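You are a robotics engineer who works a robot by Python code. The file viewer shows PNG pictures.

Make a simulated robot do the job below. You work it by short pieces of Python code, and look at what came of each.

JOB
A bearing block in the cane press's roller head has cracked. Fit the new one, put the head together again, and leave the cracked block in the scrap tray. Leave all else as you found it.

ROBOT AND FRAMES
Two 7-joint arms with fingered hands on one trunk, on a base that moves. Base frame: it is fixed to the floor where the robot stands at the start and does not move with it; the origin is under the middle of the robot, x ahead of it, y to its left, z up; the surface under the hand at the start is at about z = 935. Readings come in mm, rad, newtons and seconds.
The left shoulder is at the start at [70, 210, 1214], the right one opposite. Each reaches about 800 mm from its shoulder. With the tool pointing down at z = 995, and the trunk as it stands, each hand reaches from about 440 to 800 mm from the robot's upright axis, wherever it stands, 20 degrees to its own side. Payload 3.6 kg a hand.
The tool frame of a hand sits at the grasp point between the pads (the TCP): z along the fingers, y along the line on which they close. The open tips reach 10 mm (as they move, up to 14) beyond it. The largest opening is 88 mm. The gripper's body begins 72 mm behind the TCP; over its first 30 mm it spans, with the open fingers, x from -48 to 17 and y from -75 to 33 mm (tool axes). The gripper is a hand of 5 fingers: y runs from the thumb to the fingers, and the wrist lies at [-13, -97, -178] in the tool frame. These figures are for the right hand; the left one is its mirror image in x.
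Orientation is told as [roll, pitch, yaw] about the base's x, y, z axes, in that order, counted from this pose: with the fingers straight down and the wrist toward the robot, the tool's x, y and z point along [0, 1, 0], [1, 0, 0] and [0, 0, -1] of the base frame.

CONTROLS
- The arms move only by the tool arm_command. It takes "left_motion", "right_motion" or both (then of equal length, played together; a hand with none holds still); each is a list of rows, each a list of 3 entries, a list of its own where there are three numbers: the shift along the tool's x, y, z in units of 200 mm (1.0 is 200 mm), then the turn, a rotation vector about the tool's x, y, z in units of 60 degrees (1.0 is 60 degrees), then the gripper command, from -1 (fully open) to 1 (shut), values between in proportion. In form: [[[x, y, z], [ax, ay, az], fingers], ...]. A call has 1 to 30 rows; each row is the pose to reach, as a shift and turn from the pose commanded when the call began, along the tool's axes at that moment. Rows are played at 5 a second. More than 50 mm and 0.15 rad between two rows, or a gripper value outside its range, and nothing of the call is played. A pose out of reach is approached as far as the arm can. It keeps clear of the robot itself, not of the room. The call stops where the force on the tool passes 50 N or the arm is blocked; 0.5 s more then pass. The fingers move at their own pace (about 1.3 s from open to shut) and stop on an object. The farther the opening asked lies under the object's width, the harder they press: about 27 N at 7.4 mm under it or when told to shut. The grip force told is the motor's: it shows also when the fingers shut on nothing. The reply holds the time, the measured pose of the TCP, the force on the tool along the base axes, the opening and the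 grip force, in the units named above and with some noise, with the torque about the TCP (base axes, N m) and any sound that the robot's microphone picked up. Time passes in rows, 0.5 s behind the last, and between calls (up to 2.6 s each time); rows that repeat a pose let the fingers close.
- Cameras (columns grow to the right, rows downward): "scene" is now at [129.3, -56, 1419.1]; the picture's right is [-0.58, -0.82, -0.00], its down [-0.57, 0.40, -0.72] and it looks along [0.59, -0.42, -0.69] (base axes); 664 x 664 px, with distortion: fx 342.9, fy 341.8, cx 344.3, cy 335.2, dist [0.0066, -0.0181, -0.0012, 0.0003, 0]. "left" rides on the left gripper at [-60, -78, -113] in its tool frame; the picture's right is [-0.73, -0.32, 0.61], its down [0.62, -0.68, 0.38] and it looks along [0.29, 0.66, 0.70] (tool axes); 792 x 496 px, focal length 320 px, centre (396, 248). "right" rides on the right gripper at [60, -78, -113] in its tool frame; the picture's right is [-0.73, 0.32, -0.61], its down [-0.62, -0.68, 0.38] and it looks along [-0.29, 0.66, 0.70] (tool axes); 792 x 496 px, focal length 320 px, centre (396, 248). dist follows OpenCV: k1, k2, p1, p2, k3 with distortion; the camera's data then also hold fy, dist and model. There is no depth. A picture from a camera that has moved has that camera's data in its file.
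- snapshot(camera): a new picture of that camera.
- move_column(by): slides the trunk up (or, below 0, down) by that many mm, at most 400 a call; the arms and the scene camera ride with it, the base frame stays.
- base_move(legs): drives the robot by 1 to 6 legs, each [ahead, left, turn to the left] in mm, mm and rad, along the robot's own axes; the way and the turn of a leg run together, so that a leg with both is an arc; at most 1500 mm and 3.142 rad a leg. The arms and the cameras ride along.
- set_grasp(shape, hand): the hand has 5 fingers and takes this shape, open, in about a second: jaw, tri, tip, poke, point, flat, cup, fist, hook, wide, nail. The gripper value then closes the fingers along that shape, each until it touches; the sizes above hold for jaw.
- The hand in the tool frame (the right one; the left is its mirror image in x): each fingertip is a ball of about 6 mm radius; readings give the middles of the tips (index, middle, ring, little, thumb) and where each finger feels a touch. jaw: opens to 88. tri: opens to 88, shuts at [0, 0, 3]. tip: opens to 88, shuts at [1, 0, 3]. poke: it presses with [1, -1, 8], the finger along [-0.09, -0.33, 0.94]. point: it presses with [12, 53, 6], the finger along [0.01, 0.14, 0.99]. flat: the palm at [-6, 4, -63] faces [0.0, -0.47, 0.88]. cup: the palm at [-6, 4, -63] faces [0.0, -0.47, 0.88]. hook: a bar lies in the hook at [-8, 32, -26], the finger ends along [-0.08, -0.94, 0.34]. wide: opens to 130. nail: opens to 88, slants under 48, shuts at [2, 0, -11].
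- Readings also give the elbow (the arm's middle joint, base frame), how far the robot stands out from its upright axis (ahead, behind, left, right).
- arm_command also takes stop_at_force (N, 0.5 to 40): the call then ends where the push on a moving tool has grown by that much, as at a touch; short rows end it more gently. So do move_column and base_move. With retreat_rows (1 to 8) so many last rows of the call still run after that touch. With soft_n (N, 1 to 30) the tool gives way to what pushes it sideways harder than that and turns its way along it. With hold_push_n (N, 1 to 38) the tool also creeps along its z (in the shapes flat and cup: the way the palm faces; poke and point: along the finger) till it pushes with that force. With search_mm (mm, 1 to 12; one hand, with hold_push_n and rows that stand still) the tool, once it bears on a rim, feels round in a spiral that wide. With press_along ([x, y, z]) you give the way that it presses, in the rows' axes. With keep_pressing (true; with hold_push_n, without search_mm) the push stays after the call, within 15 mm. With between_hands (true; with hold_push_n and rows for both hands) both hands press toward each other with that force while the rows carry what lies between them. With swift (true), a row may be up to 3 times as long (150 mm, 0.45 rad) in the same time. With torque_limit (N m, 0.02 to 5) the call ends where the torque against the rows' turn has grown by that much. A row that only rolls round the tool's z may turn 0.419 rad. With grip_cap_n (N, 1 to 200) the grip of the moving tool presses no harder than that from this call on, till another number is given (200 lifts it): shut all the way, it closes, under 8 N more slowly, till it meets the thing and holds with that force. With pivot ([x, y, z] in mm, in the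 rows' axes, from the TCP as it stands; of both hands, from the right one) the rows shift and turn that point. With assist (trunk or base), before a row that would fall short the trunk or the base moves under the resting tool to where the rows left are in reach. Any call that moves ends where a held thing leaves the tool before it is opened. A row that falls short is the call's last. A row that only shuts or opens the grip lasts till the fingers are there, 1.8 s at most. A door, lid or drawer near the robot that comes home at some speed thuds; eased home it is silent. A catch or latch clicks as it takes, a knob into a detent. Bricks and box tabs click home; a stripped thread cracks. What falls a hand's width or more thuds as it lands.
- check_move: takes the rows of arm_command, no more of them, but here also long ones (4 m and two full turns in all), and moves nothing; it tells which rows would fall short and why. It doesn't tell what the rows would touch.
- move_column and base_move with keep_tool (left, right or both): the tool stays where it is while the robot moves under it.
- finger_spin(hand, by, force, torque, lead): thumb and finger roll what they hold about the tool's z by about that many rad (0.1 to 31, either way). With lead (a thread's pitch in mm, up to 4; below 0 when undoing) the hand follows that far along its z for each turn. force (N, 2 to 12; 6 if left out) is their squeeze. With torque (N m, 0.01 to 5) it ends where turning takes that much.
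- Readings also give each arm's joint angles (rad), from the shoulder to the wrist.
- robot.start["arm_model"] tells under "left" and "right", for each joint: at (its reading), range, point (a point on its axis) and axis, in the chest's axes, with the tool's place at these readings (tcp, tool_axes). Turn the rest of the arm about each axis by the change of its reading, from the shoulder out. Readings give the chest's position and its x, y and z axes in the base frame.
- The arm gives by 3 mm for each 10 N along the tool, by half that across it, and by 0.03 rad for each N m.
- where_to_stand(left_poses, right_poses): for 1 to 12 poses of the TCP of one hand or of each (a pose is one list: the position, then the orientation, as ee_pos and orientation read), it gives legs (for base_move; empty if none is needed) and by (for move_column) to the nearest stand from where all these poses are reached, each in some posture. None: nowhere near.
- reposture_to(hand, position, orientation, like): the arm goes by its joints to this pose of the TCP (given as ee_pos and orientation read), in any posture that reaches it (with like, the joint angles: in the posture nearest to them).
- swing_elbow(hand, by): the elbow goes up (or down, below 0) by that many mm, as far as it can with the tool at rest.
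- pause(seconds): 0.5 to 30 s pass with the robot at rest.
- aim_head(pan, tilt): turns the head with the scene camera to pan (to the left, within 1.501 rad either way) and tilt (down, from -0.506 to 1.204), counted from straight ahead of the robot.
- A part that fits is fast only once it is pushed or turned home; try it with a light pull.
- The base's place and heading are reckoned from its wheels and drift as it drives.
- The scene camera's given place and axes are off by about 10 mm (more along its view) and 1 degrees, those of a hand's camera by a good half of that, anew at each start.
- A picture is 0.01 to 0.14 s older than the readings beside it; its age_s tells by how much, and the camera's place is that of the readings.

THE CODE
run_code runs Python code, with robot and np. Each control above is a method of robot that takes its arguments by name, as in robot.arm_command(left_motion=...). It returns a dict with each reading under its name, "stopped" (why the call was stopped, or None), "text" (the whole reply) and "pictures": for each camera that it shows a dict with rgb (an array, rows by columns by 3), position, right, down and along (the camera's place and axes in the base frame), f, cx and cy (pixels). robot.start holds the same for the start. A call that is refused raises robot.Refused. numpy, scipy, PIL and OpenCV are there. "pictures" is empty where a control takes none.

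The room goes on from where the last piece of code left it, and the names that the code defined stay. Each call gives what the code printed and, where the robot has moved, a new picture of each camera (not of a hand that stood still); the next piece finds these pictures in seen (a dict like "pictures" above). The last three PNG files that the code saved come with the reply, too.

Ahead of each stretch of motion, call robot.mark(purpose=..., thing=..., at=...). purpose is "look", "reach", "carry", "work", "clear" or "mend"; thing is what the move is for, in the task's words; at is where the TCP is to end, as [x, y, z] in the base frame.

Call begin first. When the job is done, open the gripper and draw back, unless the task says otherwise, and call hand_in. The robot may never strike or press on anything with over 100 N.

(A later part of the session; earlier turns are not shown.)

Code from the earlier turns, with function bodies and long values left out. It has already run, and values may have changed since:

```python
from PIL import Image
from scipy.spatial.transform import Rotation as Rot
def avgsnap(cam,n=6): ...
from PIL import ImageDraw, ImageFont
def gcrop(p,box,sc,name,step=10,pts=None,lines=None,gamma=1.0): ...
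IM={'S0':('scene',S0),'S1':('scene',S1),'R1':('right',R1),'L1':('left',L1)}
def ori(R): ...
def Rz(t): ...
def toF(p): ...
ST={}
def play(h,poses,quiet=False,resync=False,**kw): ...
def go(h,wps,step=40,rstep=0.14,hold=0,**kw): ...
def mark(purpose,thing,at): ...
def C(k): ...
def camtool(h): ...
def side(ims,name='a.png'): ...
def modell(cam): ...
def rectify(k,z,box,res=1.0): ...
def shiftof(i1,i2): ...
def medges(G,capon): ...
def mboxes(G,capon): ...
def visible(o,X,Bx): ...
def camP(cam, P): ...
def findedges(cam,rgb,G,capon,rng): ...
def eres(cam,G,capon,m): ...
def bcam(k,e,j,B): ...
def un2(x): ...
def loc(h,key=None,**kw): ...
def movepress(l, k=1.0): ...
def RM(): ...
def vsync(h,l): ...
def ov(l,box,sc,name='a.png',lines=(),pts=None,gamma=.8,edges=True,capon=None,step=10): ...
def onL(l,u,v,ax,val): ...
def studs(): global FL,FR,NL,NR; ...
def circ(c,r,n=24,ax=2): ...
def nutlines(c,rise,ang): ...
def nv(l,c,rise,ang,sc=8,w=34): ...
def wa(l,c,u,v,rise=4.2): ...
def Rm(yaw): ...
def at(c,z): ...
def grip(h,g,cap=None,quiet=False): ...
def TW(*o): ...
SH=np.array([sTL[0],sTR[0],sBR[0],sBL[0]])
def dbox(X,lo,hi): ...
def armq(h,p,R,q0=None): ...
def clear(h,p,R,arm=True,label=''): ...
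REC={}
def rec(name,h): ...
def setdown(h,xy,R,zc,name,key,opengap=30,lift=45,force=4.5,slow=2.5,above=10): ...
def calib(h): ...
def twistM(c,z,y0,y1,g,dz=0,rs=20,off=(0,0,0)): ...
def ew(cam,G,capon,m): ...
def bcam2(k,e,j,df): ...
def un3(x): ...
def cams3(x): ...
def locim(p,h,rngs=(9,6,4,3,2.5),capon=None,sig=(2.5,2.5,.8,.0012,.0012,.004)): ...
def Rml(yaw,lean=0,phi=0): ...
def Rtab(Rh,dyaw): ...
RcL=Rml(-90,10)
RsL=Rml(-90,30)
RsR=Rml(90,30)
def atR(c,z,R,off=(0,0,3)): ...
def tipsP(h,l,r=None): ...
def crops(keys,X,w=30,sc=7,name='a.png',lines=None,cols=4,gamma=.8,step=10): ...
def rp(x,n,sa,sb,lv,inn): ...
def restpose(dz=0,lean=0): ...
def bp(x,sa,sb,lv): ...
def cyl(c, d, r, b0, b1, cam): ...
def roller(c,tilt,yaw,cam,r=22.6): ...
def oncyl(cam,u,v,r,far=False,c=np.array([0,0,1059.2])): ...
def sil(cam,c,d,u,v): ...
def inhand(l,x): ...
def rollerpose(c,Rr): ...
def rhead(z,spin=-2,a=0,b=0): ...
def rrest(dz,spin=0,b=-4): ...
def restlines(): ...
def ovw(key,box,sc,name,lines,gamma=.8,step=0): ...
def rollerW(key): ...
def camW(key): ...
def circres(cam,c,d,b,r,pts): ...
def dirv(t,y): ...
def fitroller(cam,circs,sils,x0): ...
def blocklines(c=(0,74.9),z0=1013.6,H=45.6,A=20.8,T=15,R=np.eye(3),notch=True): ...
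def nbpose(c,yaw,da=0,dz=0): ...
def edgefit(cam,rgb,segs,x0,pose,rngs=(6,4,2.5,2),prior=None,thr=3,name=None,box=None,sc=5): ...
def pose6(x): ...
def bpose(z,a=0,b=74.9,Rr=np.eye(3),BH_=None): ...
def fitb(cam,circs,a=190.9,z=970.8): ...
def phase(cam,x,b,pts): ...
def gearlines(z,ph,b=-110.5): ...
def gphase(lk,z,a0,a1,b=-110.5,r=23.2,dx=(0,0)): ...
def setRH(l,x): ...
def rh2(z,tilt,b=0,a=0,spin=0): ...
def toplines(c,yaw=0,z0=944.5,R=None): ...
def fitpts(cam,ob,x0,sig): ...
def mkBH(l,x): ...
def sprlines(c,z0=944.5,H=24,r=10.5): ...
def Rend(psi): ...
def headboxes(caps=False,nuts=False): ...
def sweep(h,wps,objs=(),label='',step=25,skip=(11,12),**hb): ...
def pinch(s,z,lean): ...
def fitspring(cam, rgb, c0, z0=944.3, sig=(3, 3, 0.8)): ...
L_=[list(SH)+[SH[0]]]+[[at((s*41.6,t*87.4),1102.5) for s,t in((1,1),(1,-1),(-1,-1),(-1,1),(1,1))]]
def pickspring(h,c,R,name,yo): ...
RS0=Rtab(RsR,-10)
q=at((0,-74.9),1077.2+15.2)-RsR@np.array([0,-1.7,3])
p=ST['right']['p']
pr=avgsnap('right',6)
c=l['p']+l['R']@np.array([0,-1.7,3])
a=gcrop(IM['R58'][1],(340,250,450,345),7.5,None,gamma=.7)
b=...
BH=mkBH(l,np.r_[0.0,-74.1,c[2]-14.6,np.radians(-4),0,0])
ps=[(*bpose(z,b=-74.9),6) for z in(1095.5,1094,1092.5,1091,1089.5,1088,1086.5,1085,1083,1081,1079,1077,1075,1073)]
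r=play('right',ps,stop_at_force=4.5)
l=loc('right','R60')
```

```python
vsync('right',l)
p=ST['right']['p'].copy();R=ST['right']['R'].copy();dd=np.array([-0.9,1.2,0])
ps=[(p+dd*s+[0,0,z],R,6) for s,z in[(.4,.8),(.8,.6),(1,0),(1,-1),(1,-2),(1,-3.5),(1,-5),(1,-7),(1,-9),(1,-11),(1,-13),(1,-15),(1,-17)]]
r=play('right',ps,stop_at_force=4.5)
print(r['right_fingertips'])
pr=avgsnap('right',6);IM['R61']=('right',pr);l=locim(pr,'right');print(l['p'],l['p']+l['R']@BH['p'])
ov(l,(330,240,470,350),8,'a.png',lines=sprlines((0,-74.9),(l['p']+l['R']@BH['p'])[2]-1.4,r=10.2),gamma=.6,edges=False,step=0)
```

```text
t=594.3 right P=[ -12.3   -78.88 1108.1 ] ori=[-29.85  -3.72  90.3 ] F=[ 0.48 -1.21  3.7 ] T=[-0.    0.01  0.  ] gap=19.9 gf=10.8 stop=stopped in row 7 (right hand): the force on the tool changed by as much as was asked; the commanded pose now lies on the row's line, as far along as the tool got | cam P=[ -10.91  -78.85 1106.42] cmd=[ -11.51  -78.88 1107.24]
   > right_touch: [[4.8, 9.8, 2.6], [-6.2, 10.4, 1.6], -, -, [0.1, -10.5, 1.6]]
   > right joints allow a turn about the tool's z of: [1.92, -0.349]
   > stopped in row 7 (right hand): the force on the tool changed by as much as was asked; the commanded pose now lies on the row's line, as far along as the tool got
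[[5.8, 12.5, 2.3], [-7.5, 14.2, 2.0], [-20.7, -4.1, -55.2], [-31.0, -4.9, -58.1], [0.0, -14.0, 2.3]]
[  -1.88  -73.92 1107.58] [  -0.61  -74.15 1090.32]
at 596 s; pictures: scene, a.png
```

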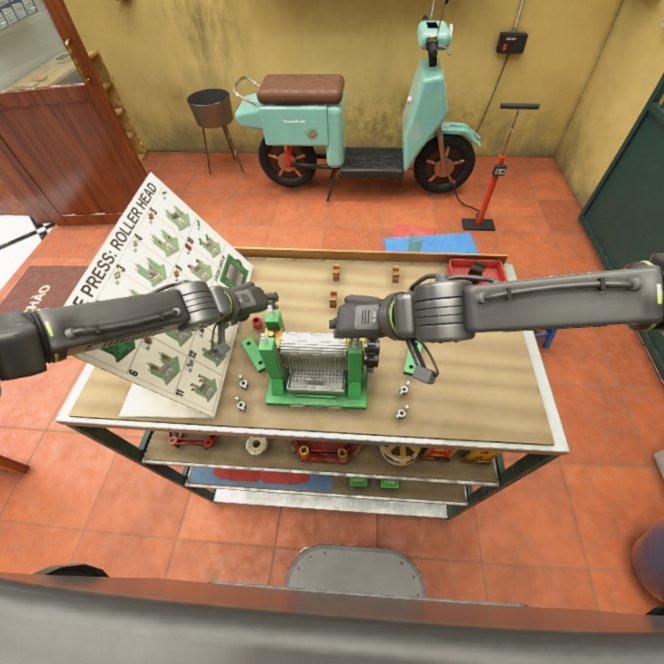

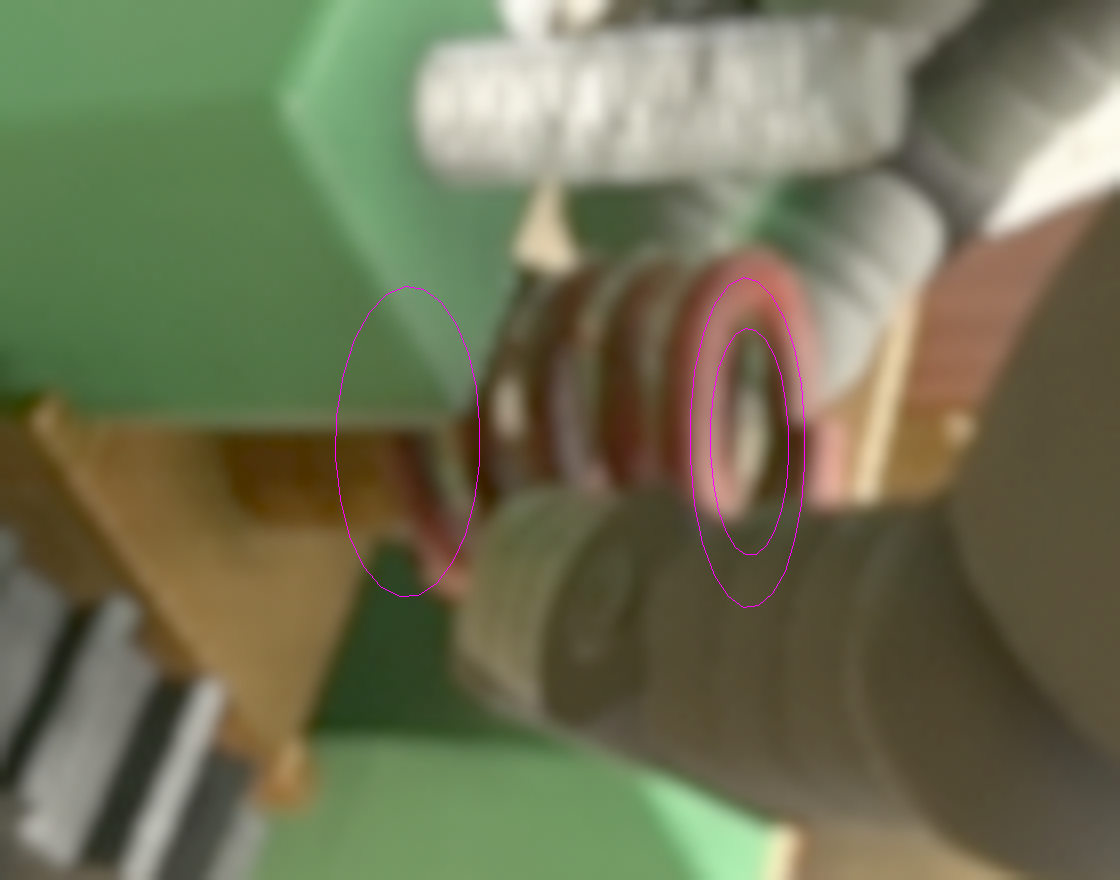

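```python
vsync('right',l)
p=ST['right']['p'].copy();R=ST['right']['R'].copy();dd=np.array([-0.9,-0.9,0])
ps=[(p+dd*s+[0,0,z],R,6) for s,z in[(.3,1.5),(.8,1.8),(1,1.5),(1,0.3),(1,-1),(1,-2),(1,-3.5),(1,-5),(1,-7),(1,-9),(1,-11),(1,-13),(1,-15),(1,-17)]]
r=play('right',ps,stop_at_force=4.5)
print(r['right_fingertips'])
pr=avgsnap('right',6);IM['R62']=('right',pr);l=locim(pr,'right');print(l['p'],l['p']+l['R']@BH['p'])
ov(l,(330,240,470,350),8,'a.png',lines=sprlines((0,-74.9),(l['p']+l['R']@BH['p'])[2]-1.4,r=10.2),gamma=.6,edges=False,step=0)
```

```text
t=600.2 right P=[ -13.04  -79.22 1106.5 ] ori=[-29.85  -3.72  90.19] F=[ 0.47 -2.16  0.2 ] T=[-0.02  0.03  0.  ] gap=17.7 gf=10.7 stop=stopped in row 8 (right hand): the force on the tool changed by as much as was asked; the commanded pose now lies on the row's line, as far along as the tool got | cam P=[ -11.09  -76.95 1107.94] cmd=[ -12.15  -78.28 1107.17]
   > right_touch: [[5.4, 10.4, 4.3], [-6.2, 9.2, 2.4], -, -, [0.7, -9.5, 1.9]]
   > right joints allow a turn about the tool's z of: [1.92, -0.349]
   > stopped in row 8 (right hand): the force on the tool changed by as much as was asked; the commanded pose now lies on the row's line, as far along as the tool got
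[[7.6, 13.3, 3.4], [-8.6, 14.3, 2.4], [-20.7, -4.1, -55.2], [-31.0, -4.9, -58.1], [0.3, -13.9, 1.3]]
[  -3.22  -74.91 1107.52] [  -1.94  -75.15 1090.27]
at 602 s; pictures: scene, right, a.png
```

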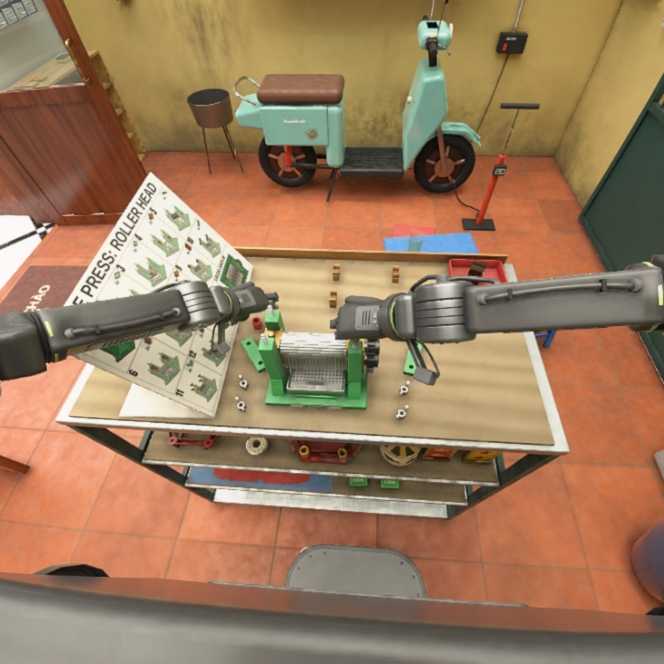

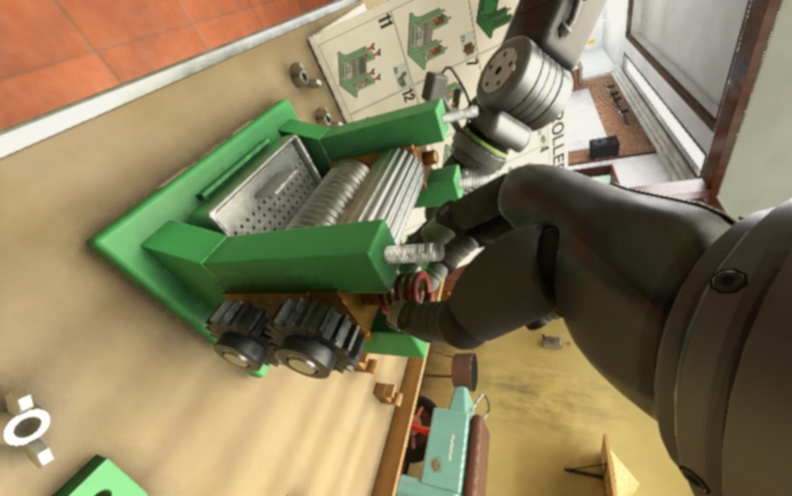

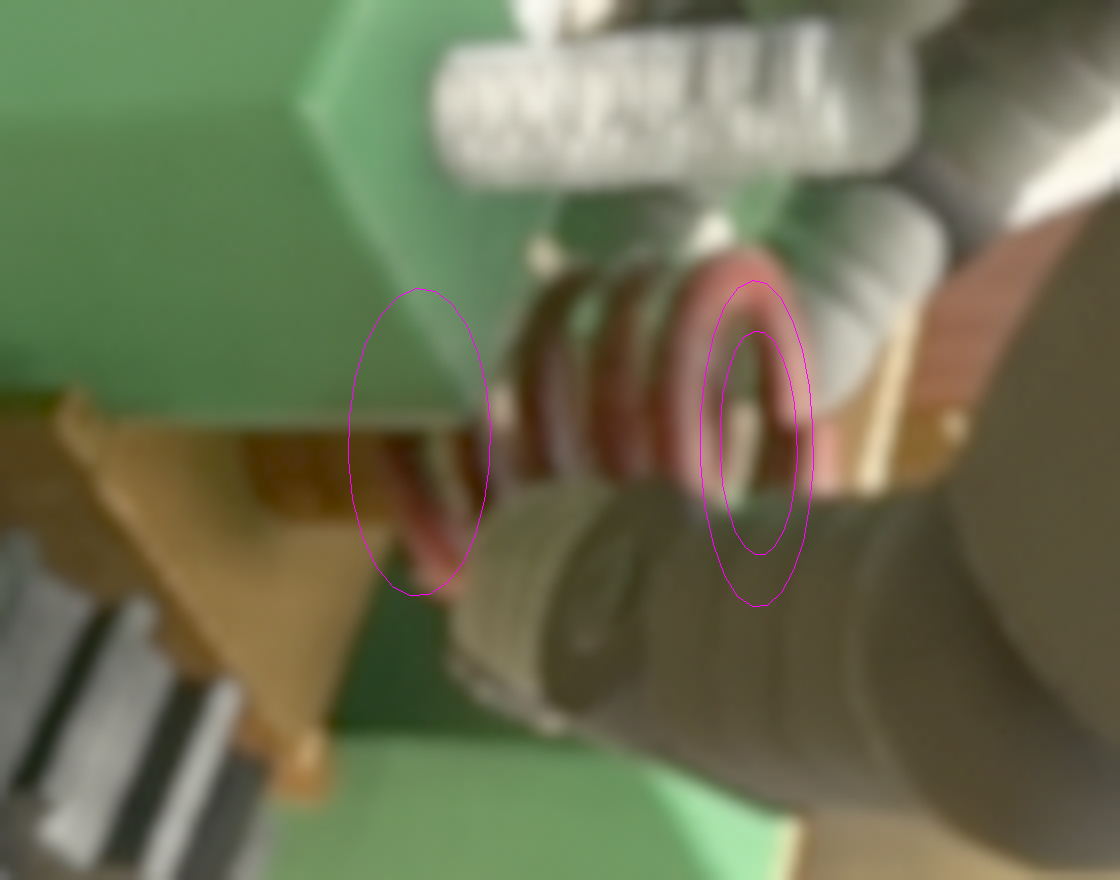

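```python
vsync('right',l)
p=ST['right']['p'].copy();R=ST['right']['R'].copy();dd=np.array([1.0,-1.2,0])
ps=[(p+dd*s+[0,0,z],R,6) for s,z in[(.5,0),(1,-.5),(1,-1.5),(1,-3),(1,-4.5),(1,-6),(1,-8),(1,-10),(1,-12),(1,-14),(1,-16),(1,-18)]]
r=play('right',ps,stop_at_force=5.5)
print(r['right_fingertips'])
pr=avgsnap('right',6);IM['R63']=('right',pr);l=locim(pr,'right');print(l['p'],l['p']+l['R']@BH['p'])
ov(l,(330,240,470,350),8,'a.png',lines=sprlines((0,-74.9),1077.2,r=10.2),gamma=.6,edges=False,step=0)
```

```text
t=606.8 right P=[ -10.47  -80.72 1095.8 ] ori=[-29.85  -3.84  90.3 ] F=[-0.31  0.64  2.4 ] T=[-0.03  0.03  0.02] gap=17.2 gf=10.9 stop=stopped in row 12 (right hand): the force on the tool changed by as much as was asked; the commanded pose now lies on the row's line, as far along as the tool got | cam P=[ -10.3   -79.06 1096.45] cmd=[ -10.39  -79.89 1096.17]
   > right_touch: [[5.4, 10.6, 3.6], [-6.2, 10.7, 2.1], -, -, [-1.2, -9.6, 2.4]]
   > right joints allow a turn about the tool's z of: [1.92, -0.349]
   > stopped in row 12 (right hand): the force on the tool changed by as much as was asked; the commanded pose now lies on the row's line, as far along as the tool got
[[7.3, 12.6, 3.7], [-7.2, 14.1, 2.7], [-20.7, -4.1, -55.2], [-31.0, -4.9, -58.1], [-0.3, -13.9, 2.8]]
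[  -1.65  -75.74 1095.68] [  -0.35  -75.96 1078.43]
at 609 s; pictures: scene, right, a.png
```

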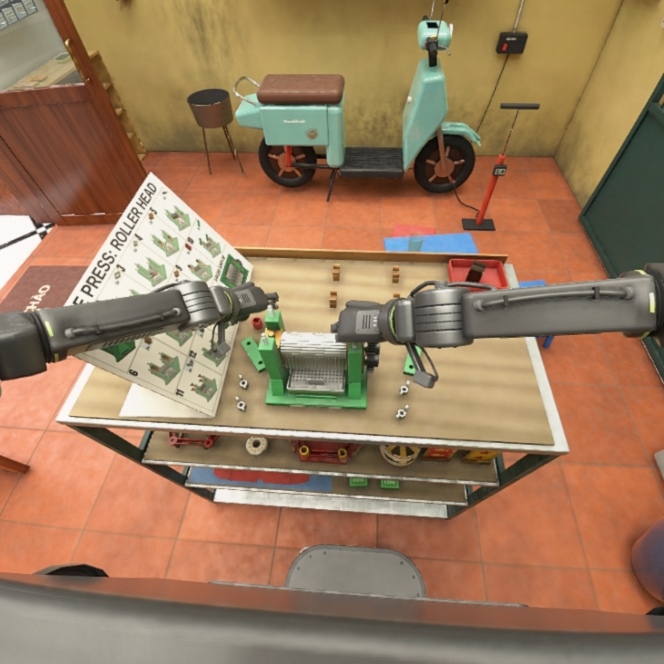

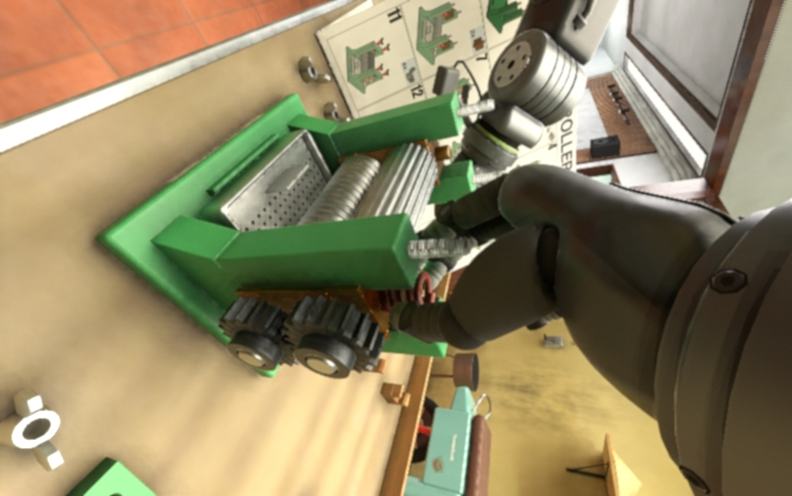

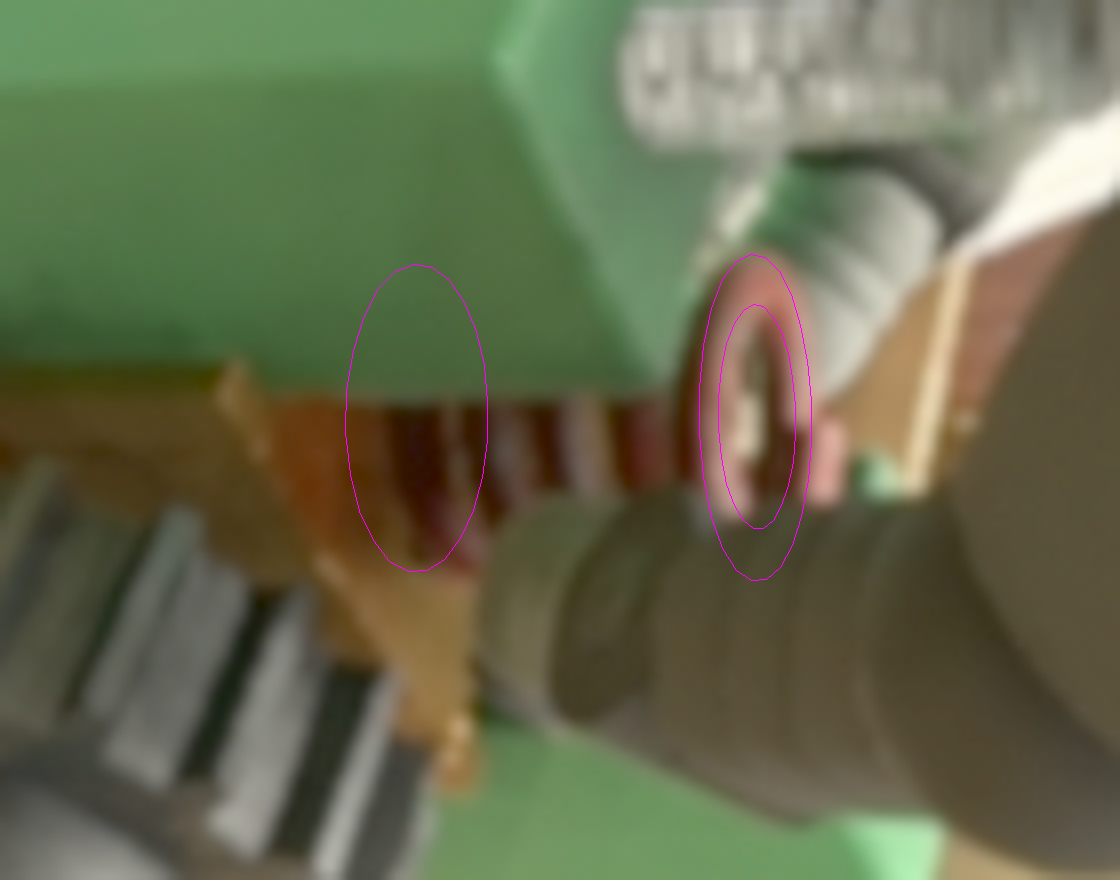

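```python
vsync('right',l)
mark('clear','right spring',at((-2,-78),1148))
r=grip('right',31,quiet=True)
p=ST['right']['p']
r=go('right',[(p+[0,0,20],None,32),(p+[0,-3,52],RsR,34)],step=18,quiet=True)
l=loc('right','R64');vsync('right',l)
pC,RC_=REC['capR']['p'],REC['capR']['R']
mark('reach','right cap',pC)
r=go('right',[(p+[6,-60,58],Rml(88,26),38),((38,-192,1075),Rtab(Rml(90,14),-12),44),(pC+[0,0,38],RC_,46)],step=34)
ovR=ov(l,(230,200,420,360),4.5,None,lines=sprlines((0,-74.9),1077.2,r=10.2),gamma=.6,edges=False,step=0)
RS0L=Rtab(RsL,35)
r=pickspring('left',(111.3,151.2),RS0L,'left spring',-0.5)
pl=avgsnap('left',4);IM['L71']=('left',pl)
q=at((0,74.9),1077.2+15.2)-RsL@np.array([0,-0.3,3])
mark('carry','left spring',q)
p=ST['left']['p']
r=go('left',[(p+[0,0,45],None,None),((85,135,1115),Rtab(RsL,24),None),(q+[14,46,54],Rtab(RsL,4),None),(q+[0,6,42],RsL,None),(q+[0,0,19],RsL,None)],step=30)
print(r['left_fingertips'])
pl=avgsnap('left',4);IM['L72']=('left',pl);l=locim(pl,'left');print(l['p'],np.degrees(ori(l['R'])),l['n'],l['med'],l['sd'][:3])
c=l['p']+l['R']@np.array([0,-0.3,3])
a=gcrop(IM['L71'][1],(360,265,480,370),7,None,gamma=.7)
b=ov(l,(360,265,480,370),7,None,lines=sprlines(c[:2],c[2]-15.2,r=10.2)+[circ([0,74.9,1089.3],5.8)],gamma=.7,edges=False);side([a,b],'a.png');ovR.save('b.png')
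```

```text
loc right: tool in head frame [  -2.35  -79.12 1146.89] ori [-29.9   -0.04  90.11] corr [ 1.4   0.61 -0.13] [0.1  0.04 0.02] n=298 med=0.51 sd=[0.38 0.27 0.29]
t=615.2 right P=[  43.78 -200.47  992.9 ] ori=[-9.97 -0.34 75.92] F=[-0.12  0.38  0.2 ] T=[ 0.03  0.02 -0.03] gap=45.6 gf=0.1 stop=None | cam P=[  45.21 -200.39  993.04] cmd=[  42.93 -199.94  993.41]
   > right joints allow a turn about the tool's z of: [0.0, -2.094]
t=618.0 left P=[108.23 149.18 961.5 ] ori=[ 30.02  -0.23 -54.54] F=[-0.63  0.33  0.8 ] T=[ 0.02  0.03 -0.02] gap=36.0 gf=0.1 stop=None | cam P=[110.96 148.92 961.37] cmd=[110.37 149.92 962.2 ]
   > left joints allow a turn about the tool's z of: [0.175, -3.665]
t=619.4 left P=[108.62 149.62 961.7 ] ori=[ 30.02  -0.23 -54.54] F=[ 0.09 -0.29  1.1 ] T=[-0.03  0.01 -0.01] gap=18.5 gf=11.2 stop=None | cam P=[111.35 149.33 961.57] cmd=[110.37 149.92 962.2 ]
   > left_mean force: [-0.08, -0.08, 0.28]
   > left_touch: [[-5.7, 10.1, 3.4], [6.2, 10.9, 2.0], -, -, [-0.5, -9.9, 2.2]]
   > right_mean force: [-0.1, 0.12, 0.0]
   > left joints allow a turn about the tool's z of: [0.175, -3.665]
[[-7.0, 13.5, 3.9], [8.0, 14.0, 3.2], [21.3, -5.7, -52.5], [29.8, -6.4, -57.3], [-0.1, -14.0, 2.8]]
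t=622.7 left P=[ -11.32   69.94 1112.2 ] ori=[ 29.97   0.   -89.78] F=[ 0.61  0.4  -0.5 ] T=[0.   0.02 0.02] gap=18.5 gf=10.5 stop=None | cam P=[ -12.24   70.62 1112.94] cmd=[ -10.62   70.71 1114.  ]
   > left_touch: [[-4.6, 10.1, 4.3], [6.5, 10.9, 2.1], -, -, [0.0, -10.0, 1.7]]
   > left joints allow a turn about the tool's z of: [3.316, 0.0]
[[-7.0, 13.5, 3.9], [8.0, 14.0, 3.2], [20.7, -4.0, -55.0], [30.7, -4.5, -59.0], [-0.1, -14.0, 2.8]]
[  -1.8    75.31 1113.04] [ 30.01   0.06 -90.24] 338 0.27359342910485307 [0.3  0.23 0.24]
at 623 s; pictures: scene, right, left, a.png, b.png
```

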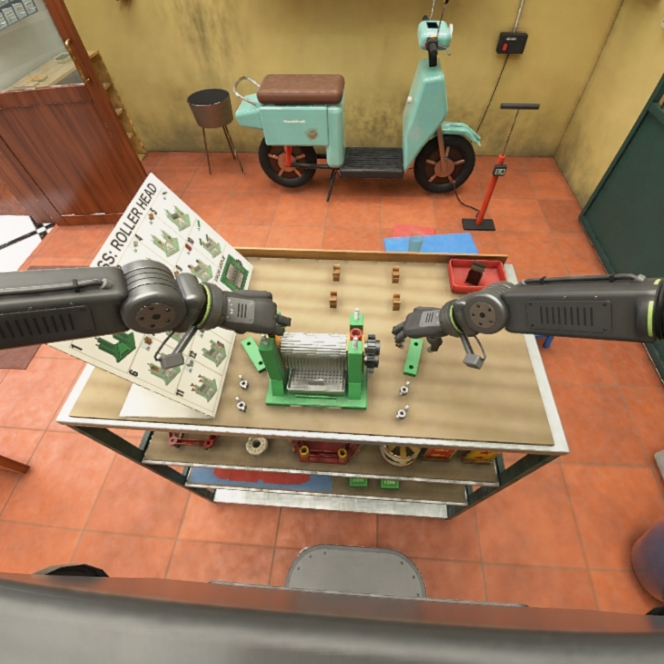

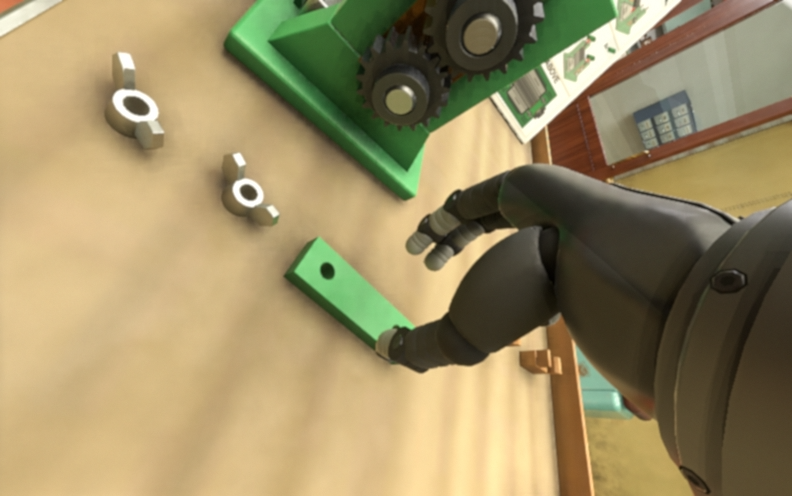

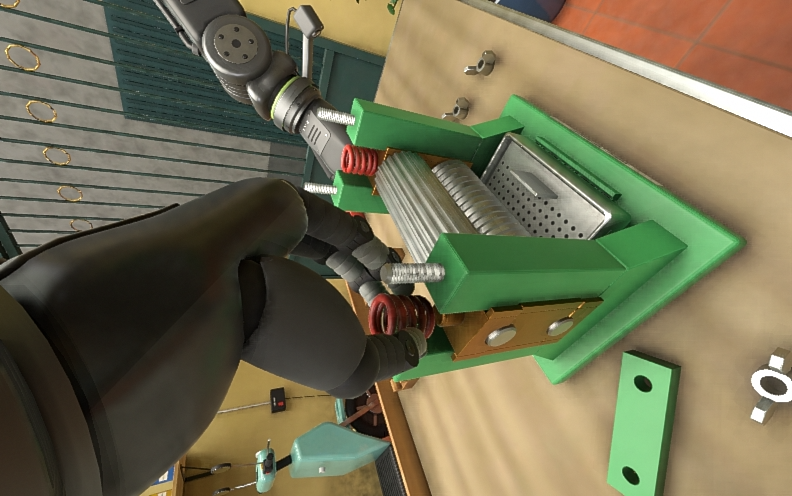

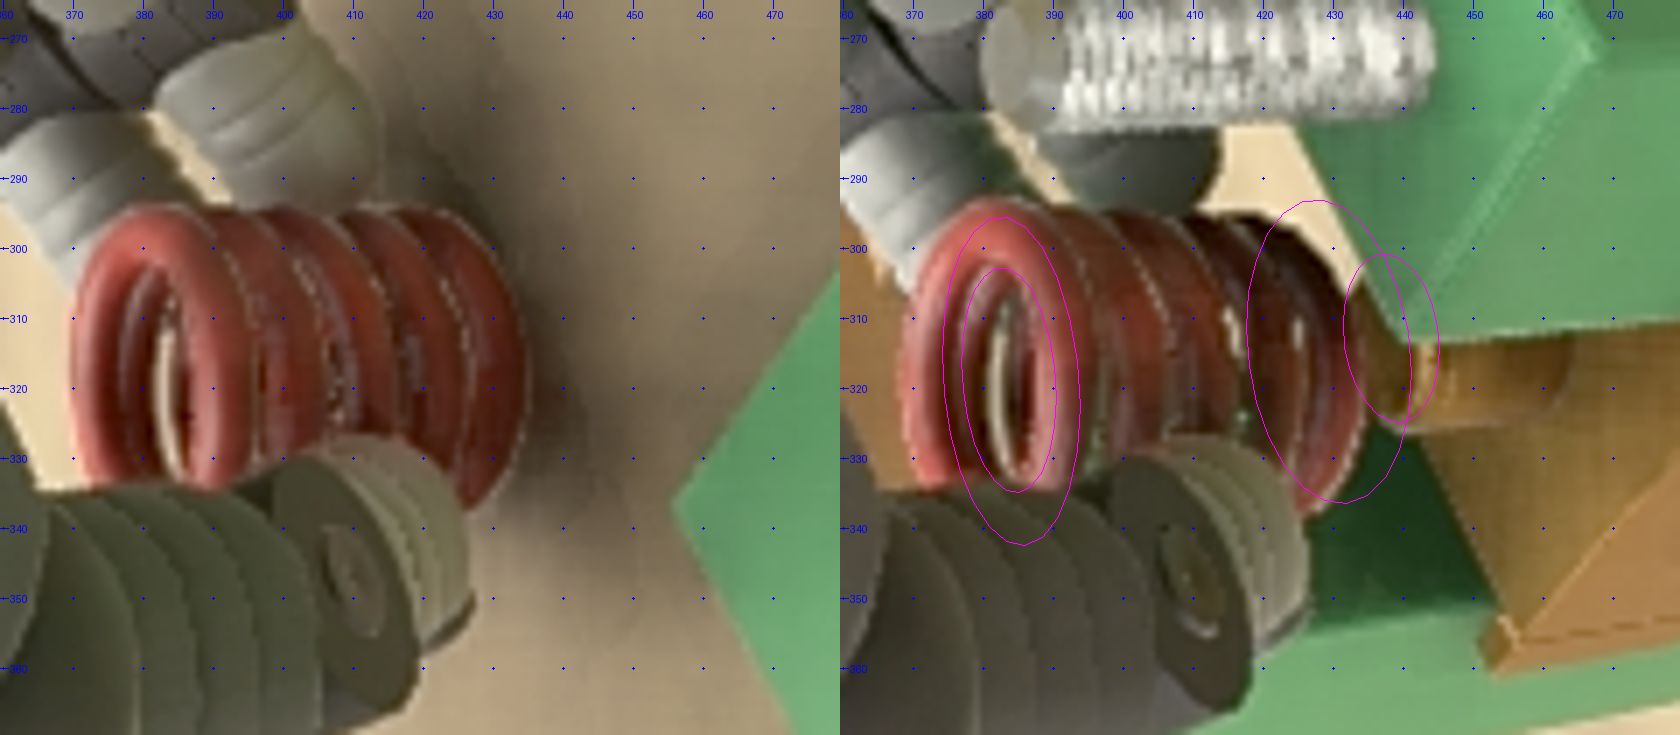

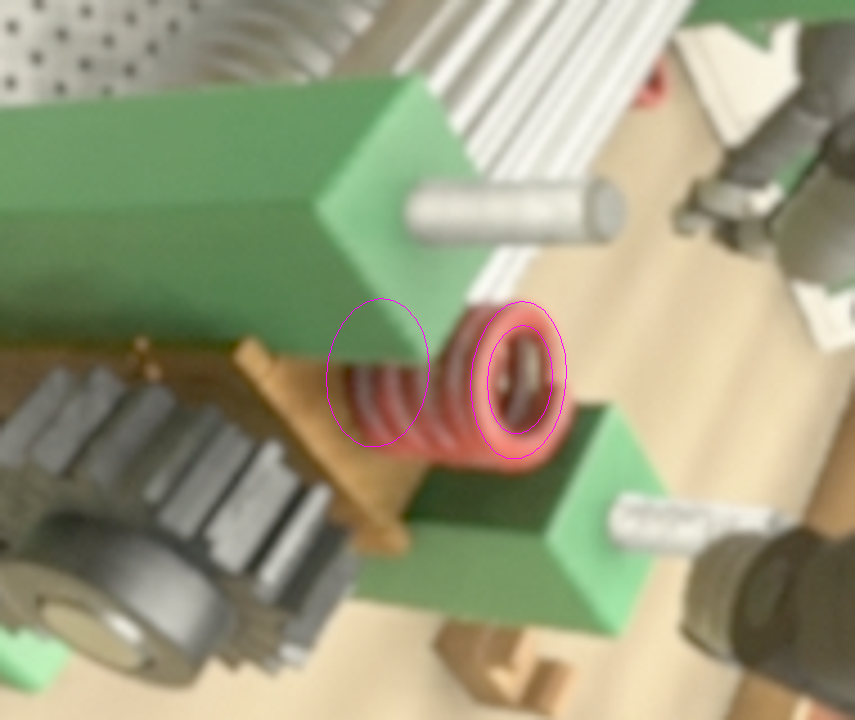

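```python
l72=l
ims=[]
for k in('L50','L51','L52','L53','L54','L71','L72'):
    im=gcrop(IM[k][1],(362,285,447,350),5,None,gamma=.7,step=10);ImageDraw.Draw(im).text((380,310),k,fill=(255,255,0));ims.append(im)
    print(k,toF(C(k)['position']).round(1))
o=Image.new('RGB',(425*4,325*2))
for i,im in enumerate(ims): o.paste(im,(425*(i%4),325*(i//4)))
o.save('a.png')
```

```text
L50 [-121.6  142.4 1218.2]
L51 [-120.5  143.3 1172.9]
L52 [-121.4  144.5 1156.4]
L53 [-120.6  142.6 1155.9]
L54 [-119.5  142.1 1208.5]
L71 [ -20.1  145.9 1028.3]
L72 [-121.3  143.3 1180.4]
at 623 s; pictures: a.png
```

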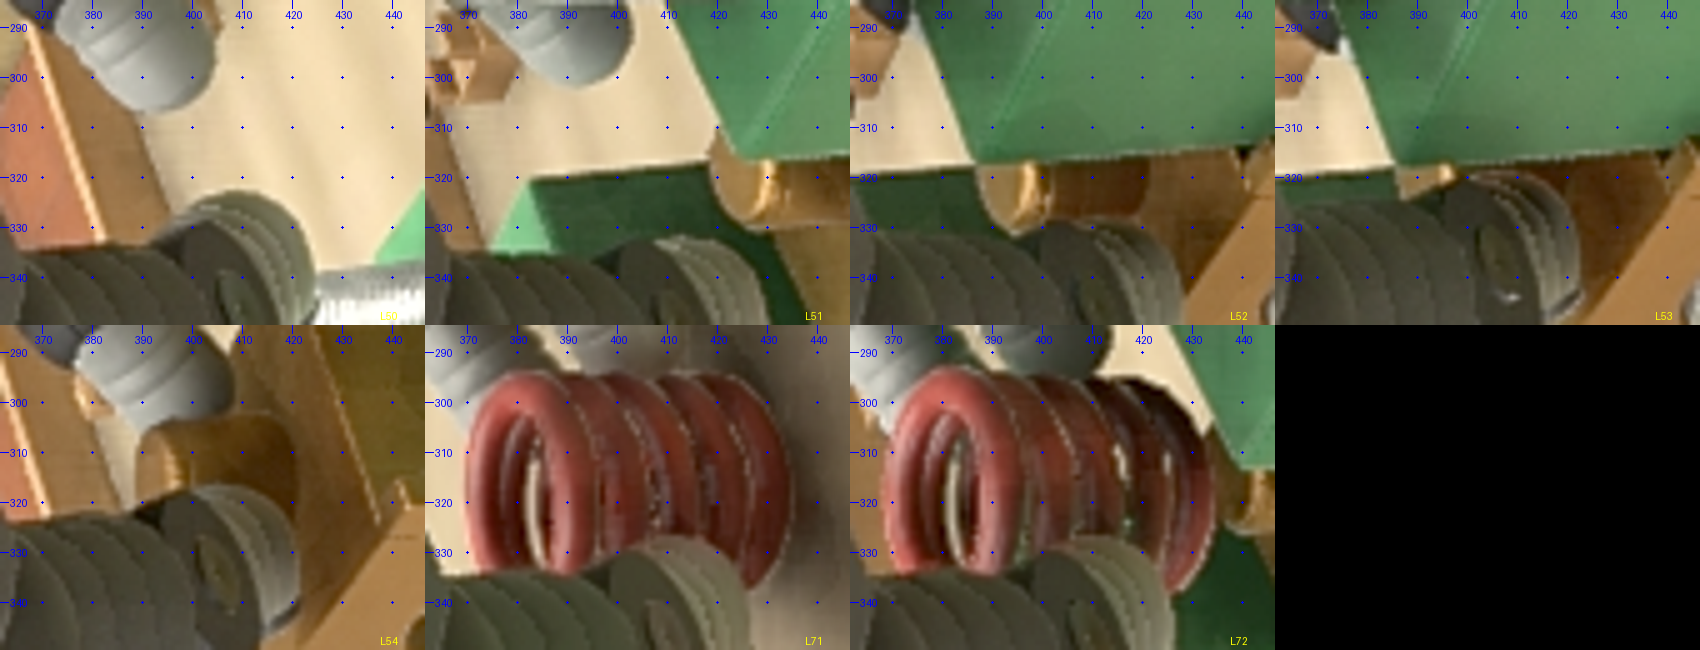

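```python
l=l72;vsync('left',l)
BH=mkBH(l,np.r_[2.3,75.1,c[2]-14.0,np.radians(.7),np.radians(-7.5),0])
ps=[(*bpose(z,b=74.9),6) for z in(1096,1095,1093.5,1092,1090.5,1089,1087.5,1086,1084,1082,1080,1078,1076,1074,1072)]
ps=[(ST['left']['p']*.5+ps[0][0]*.5,Rot.from_matrix([ST['left']['R'],ps[0][1]]).mean().as_matrix(),6)]+ps
r=play('left',ps,stop_at_force=5.5)
print(r['left_fingertips'])
pl=avgsnap('left',4);IM['L73']=('left',pl);l=locim(pl,'left');print(l['p'],l['p']+l['R']@BH['p'])
ov(l,(350,265,490,370),8,'a.png',lines=sprlines((0,74.9),1077.2,r=10.2),gamma=.6,edges=False,step=0)
```

```text
t=626.7 left P=[ -11.7    70.14 1093.5 ] ori=[ 22.69  -0.86 -89.72] F=[-0.98 -0.2   2.4 ] T=[-0.02 -0.04 -0.02] gap=19.3 gf=10.5 stop=stopped in row 16 (left hand): the force on the tool changed by as much as was asked; the commanded pose now lies on the row's line, as far along as the tool got | cam P=[ -11.55   71.15 1093.35] cmd=[ -11.62   70.65 1093.43]
   > left_touch: [[-4.9, 9.2, 1.9], [6.0, 10.9, 0.5], -, -, [1.1, -9.7, 1.8]]
   > left joints allow a turn about the tool's z of: [3.491, 0.0]
   > stopped in row 16 (left hand): the force on the tool changed by as much as was asked; the commanded pose now lies on the row's line, as far along as the tool got
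[[-6.6, 11.8, 1.9], [7.9, 14.4, 1.7], [20.7, -4.0, -55.0], [30.7, -4.5, -59.0], [-0.1, -14.0, 2.8]]
[  -1.54   75.27 1093.49] [   0.39   74.77 1076.51]
at 627 s; pictures: scene, left, a.png
```

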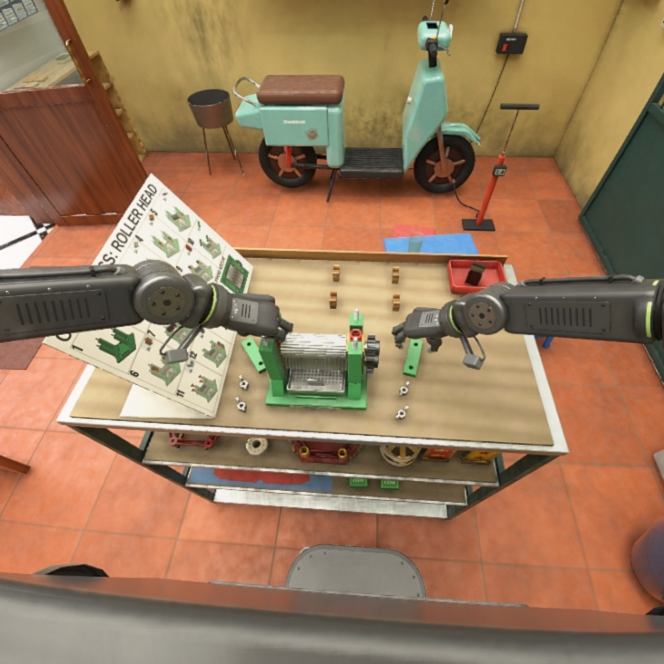

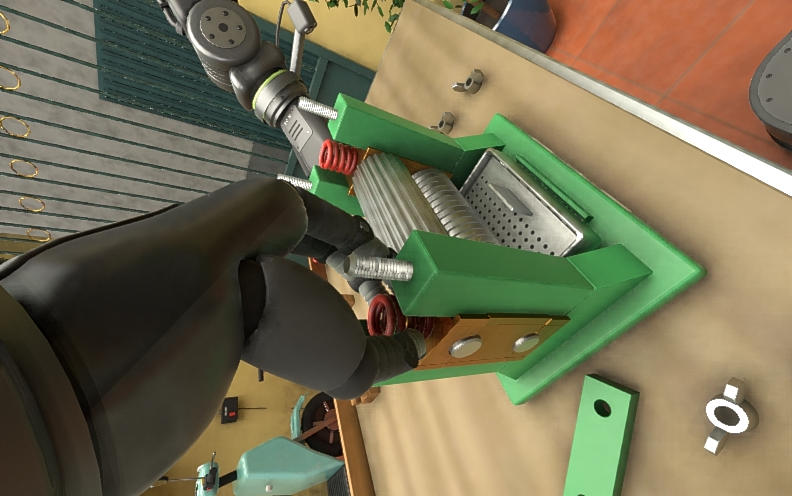

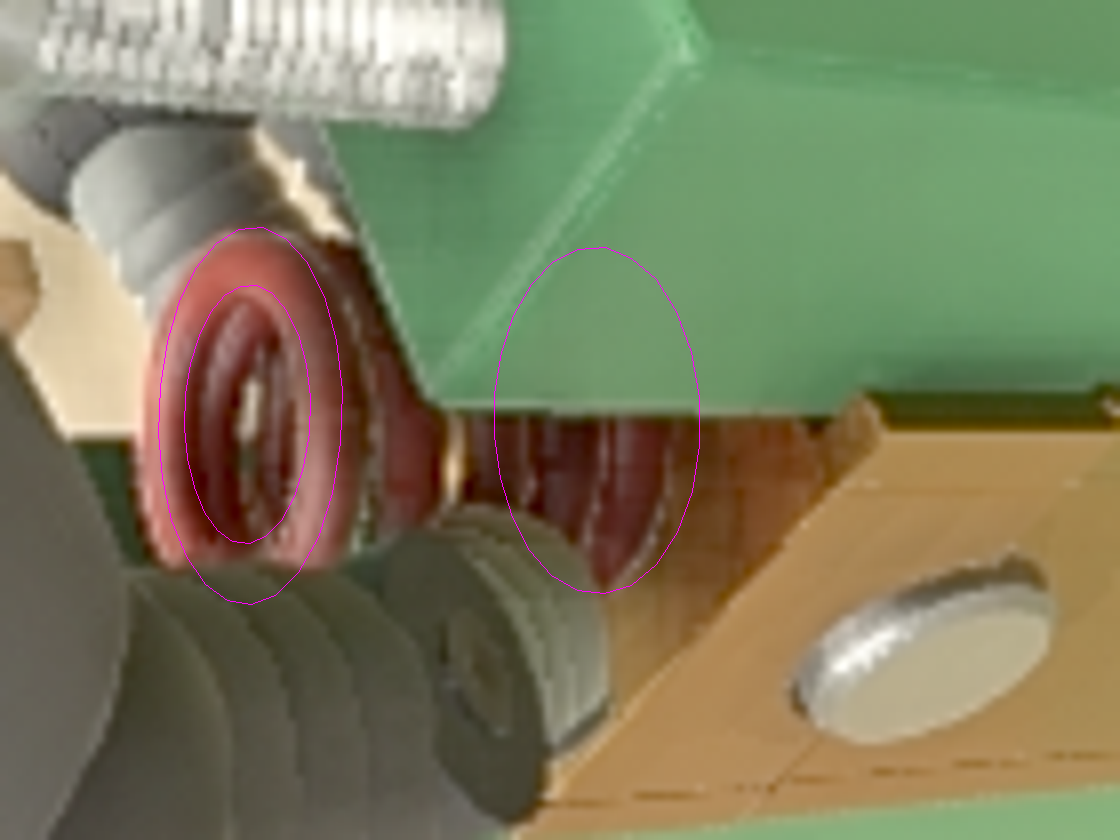

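```python
vsync('left',l)
mark('clear','left spring',at((-2,78),1148))
r=grip('left',31,quiet=True)
p=ST['left']['p']
r=go('left',[(p+[0,0,20],None,32),(p+[0,3,54],Rml(-90,20),34)],step=18,quiet=True)
l=loc('left','L74');vsync('left',l)
ovL=ov(l,(400,230,600,400),4.5,None,lines=sprlines((0,74.9),1077.2,r=10.2),gamma=.6,edges=False,step=0)
pCL,RCL=REC['capL']['p'],REC['capL']['R']
mark('reach','left cap',pCL)
wps=[(p+[10,58,58],Rtab(Rml(-90,16),10),38),((32,146,1085),Rtab(RcL,30),42),(pCL+[0,0,40],RCL,44)]
sweep('left',wps+[(pCL,RCL,40)])
r=go('left',wps,step=30)
def caplines(c,yaw=0,z0=944.5,R=None):
    R=Rz(np.radians(yaw)) if R is None else R;o=np.array([c[0],c[1],z0]);A,T,H=44.7,12.56,12.1;t=np.linspace(0,2*np.pi,24)
    L=[[(-A,-T,z),(A,-T,z),(A,T,z),(-A,T,z),(-A,-T,z)] for z in(0,H)]+[[(s*30+4.6*np.cos(u),4.6*np.sin(u),H) for u in t] for s in(-1,1)]
    return [[o+R@np.array(q) for q in ln] for ln in L]
pl=avgsnap('left',4);IM['L75']=('left',pl);pr=avgsnap('right',6);IM['R65']=('right',pr)
cCL=(pCL+RCL@np.array([0,-0.5,2.5]))[:2];cCR=(pC+RC_@np.array([0,0.8,2]))[:2]
a=ovw('L75',(390,230,570,420),4.5,None,caplines(cCL,37.3),step=10,gamma=.8)
b=ovw('R65',(270,220,450,410),4.5,None,caplines(cCR,-14.2),step=10,gamma=.8);side([a,b],'a.png');ovL.save('b.png')
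```

```text
loc left: tool in head frame [  -2.61   77.51 1145.89] ori [ 20.18  -0.11 -90.05] corr [-0.01  0.25 -0.09] [-0.06  0.04  0.11] n=367 med=0.33 sd=[0.33 0.26 0.29]
 14 rows {'sheet': (18, 24, 13), 'head': (6, 18, 12), 'table': (3, 19, 13), 'ikmargin': (52, 0, 0)}
t=633.2 left P=[ 32.38 139.42 997.6 ] ori=[  9.85   0.86 -52.71] F=[-0.27 -1.13 -0.3 ] T=[-0.   -0.02 -0.01] gap=42.6 gf=0.1 stop=None | cam P=[ 33.32 140.52 997.83] cmd=[ 33.25 138.98 996.53]
   > left joints allow a turn about the tool's z of: [0.0, 0.0]
at 633 s; pictures: scene, left, a.png, b.png
```

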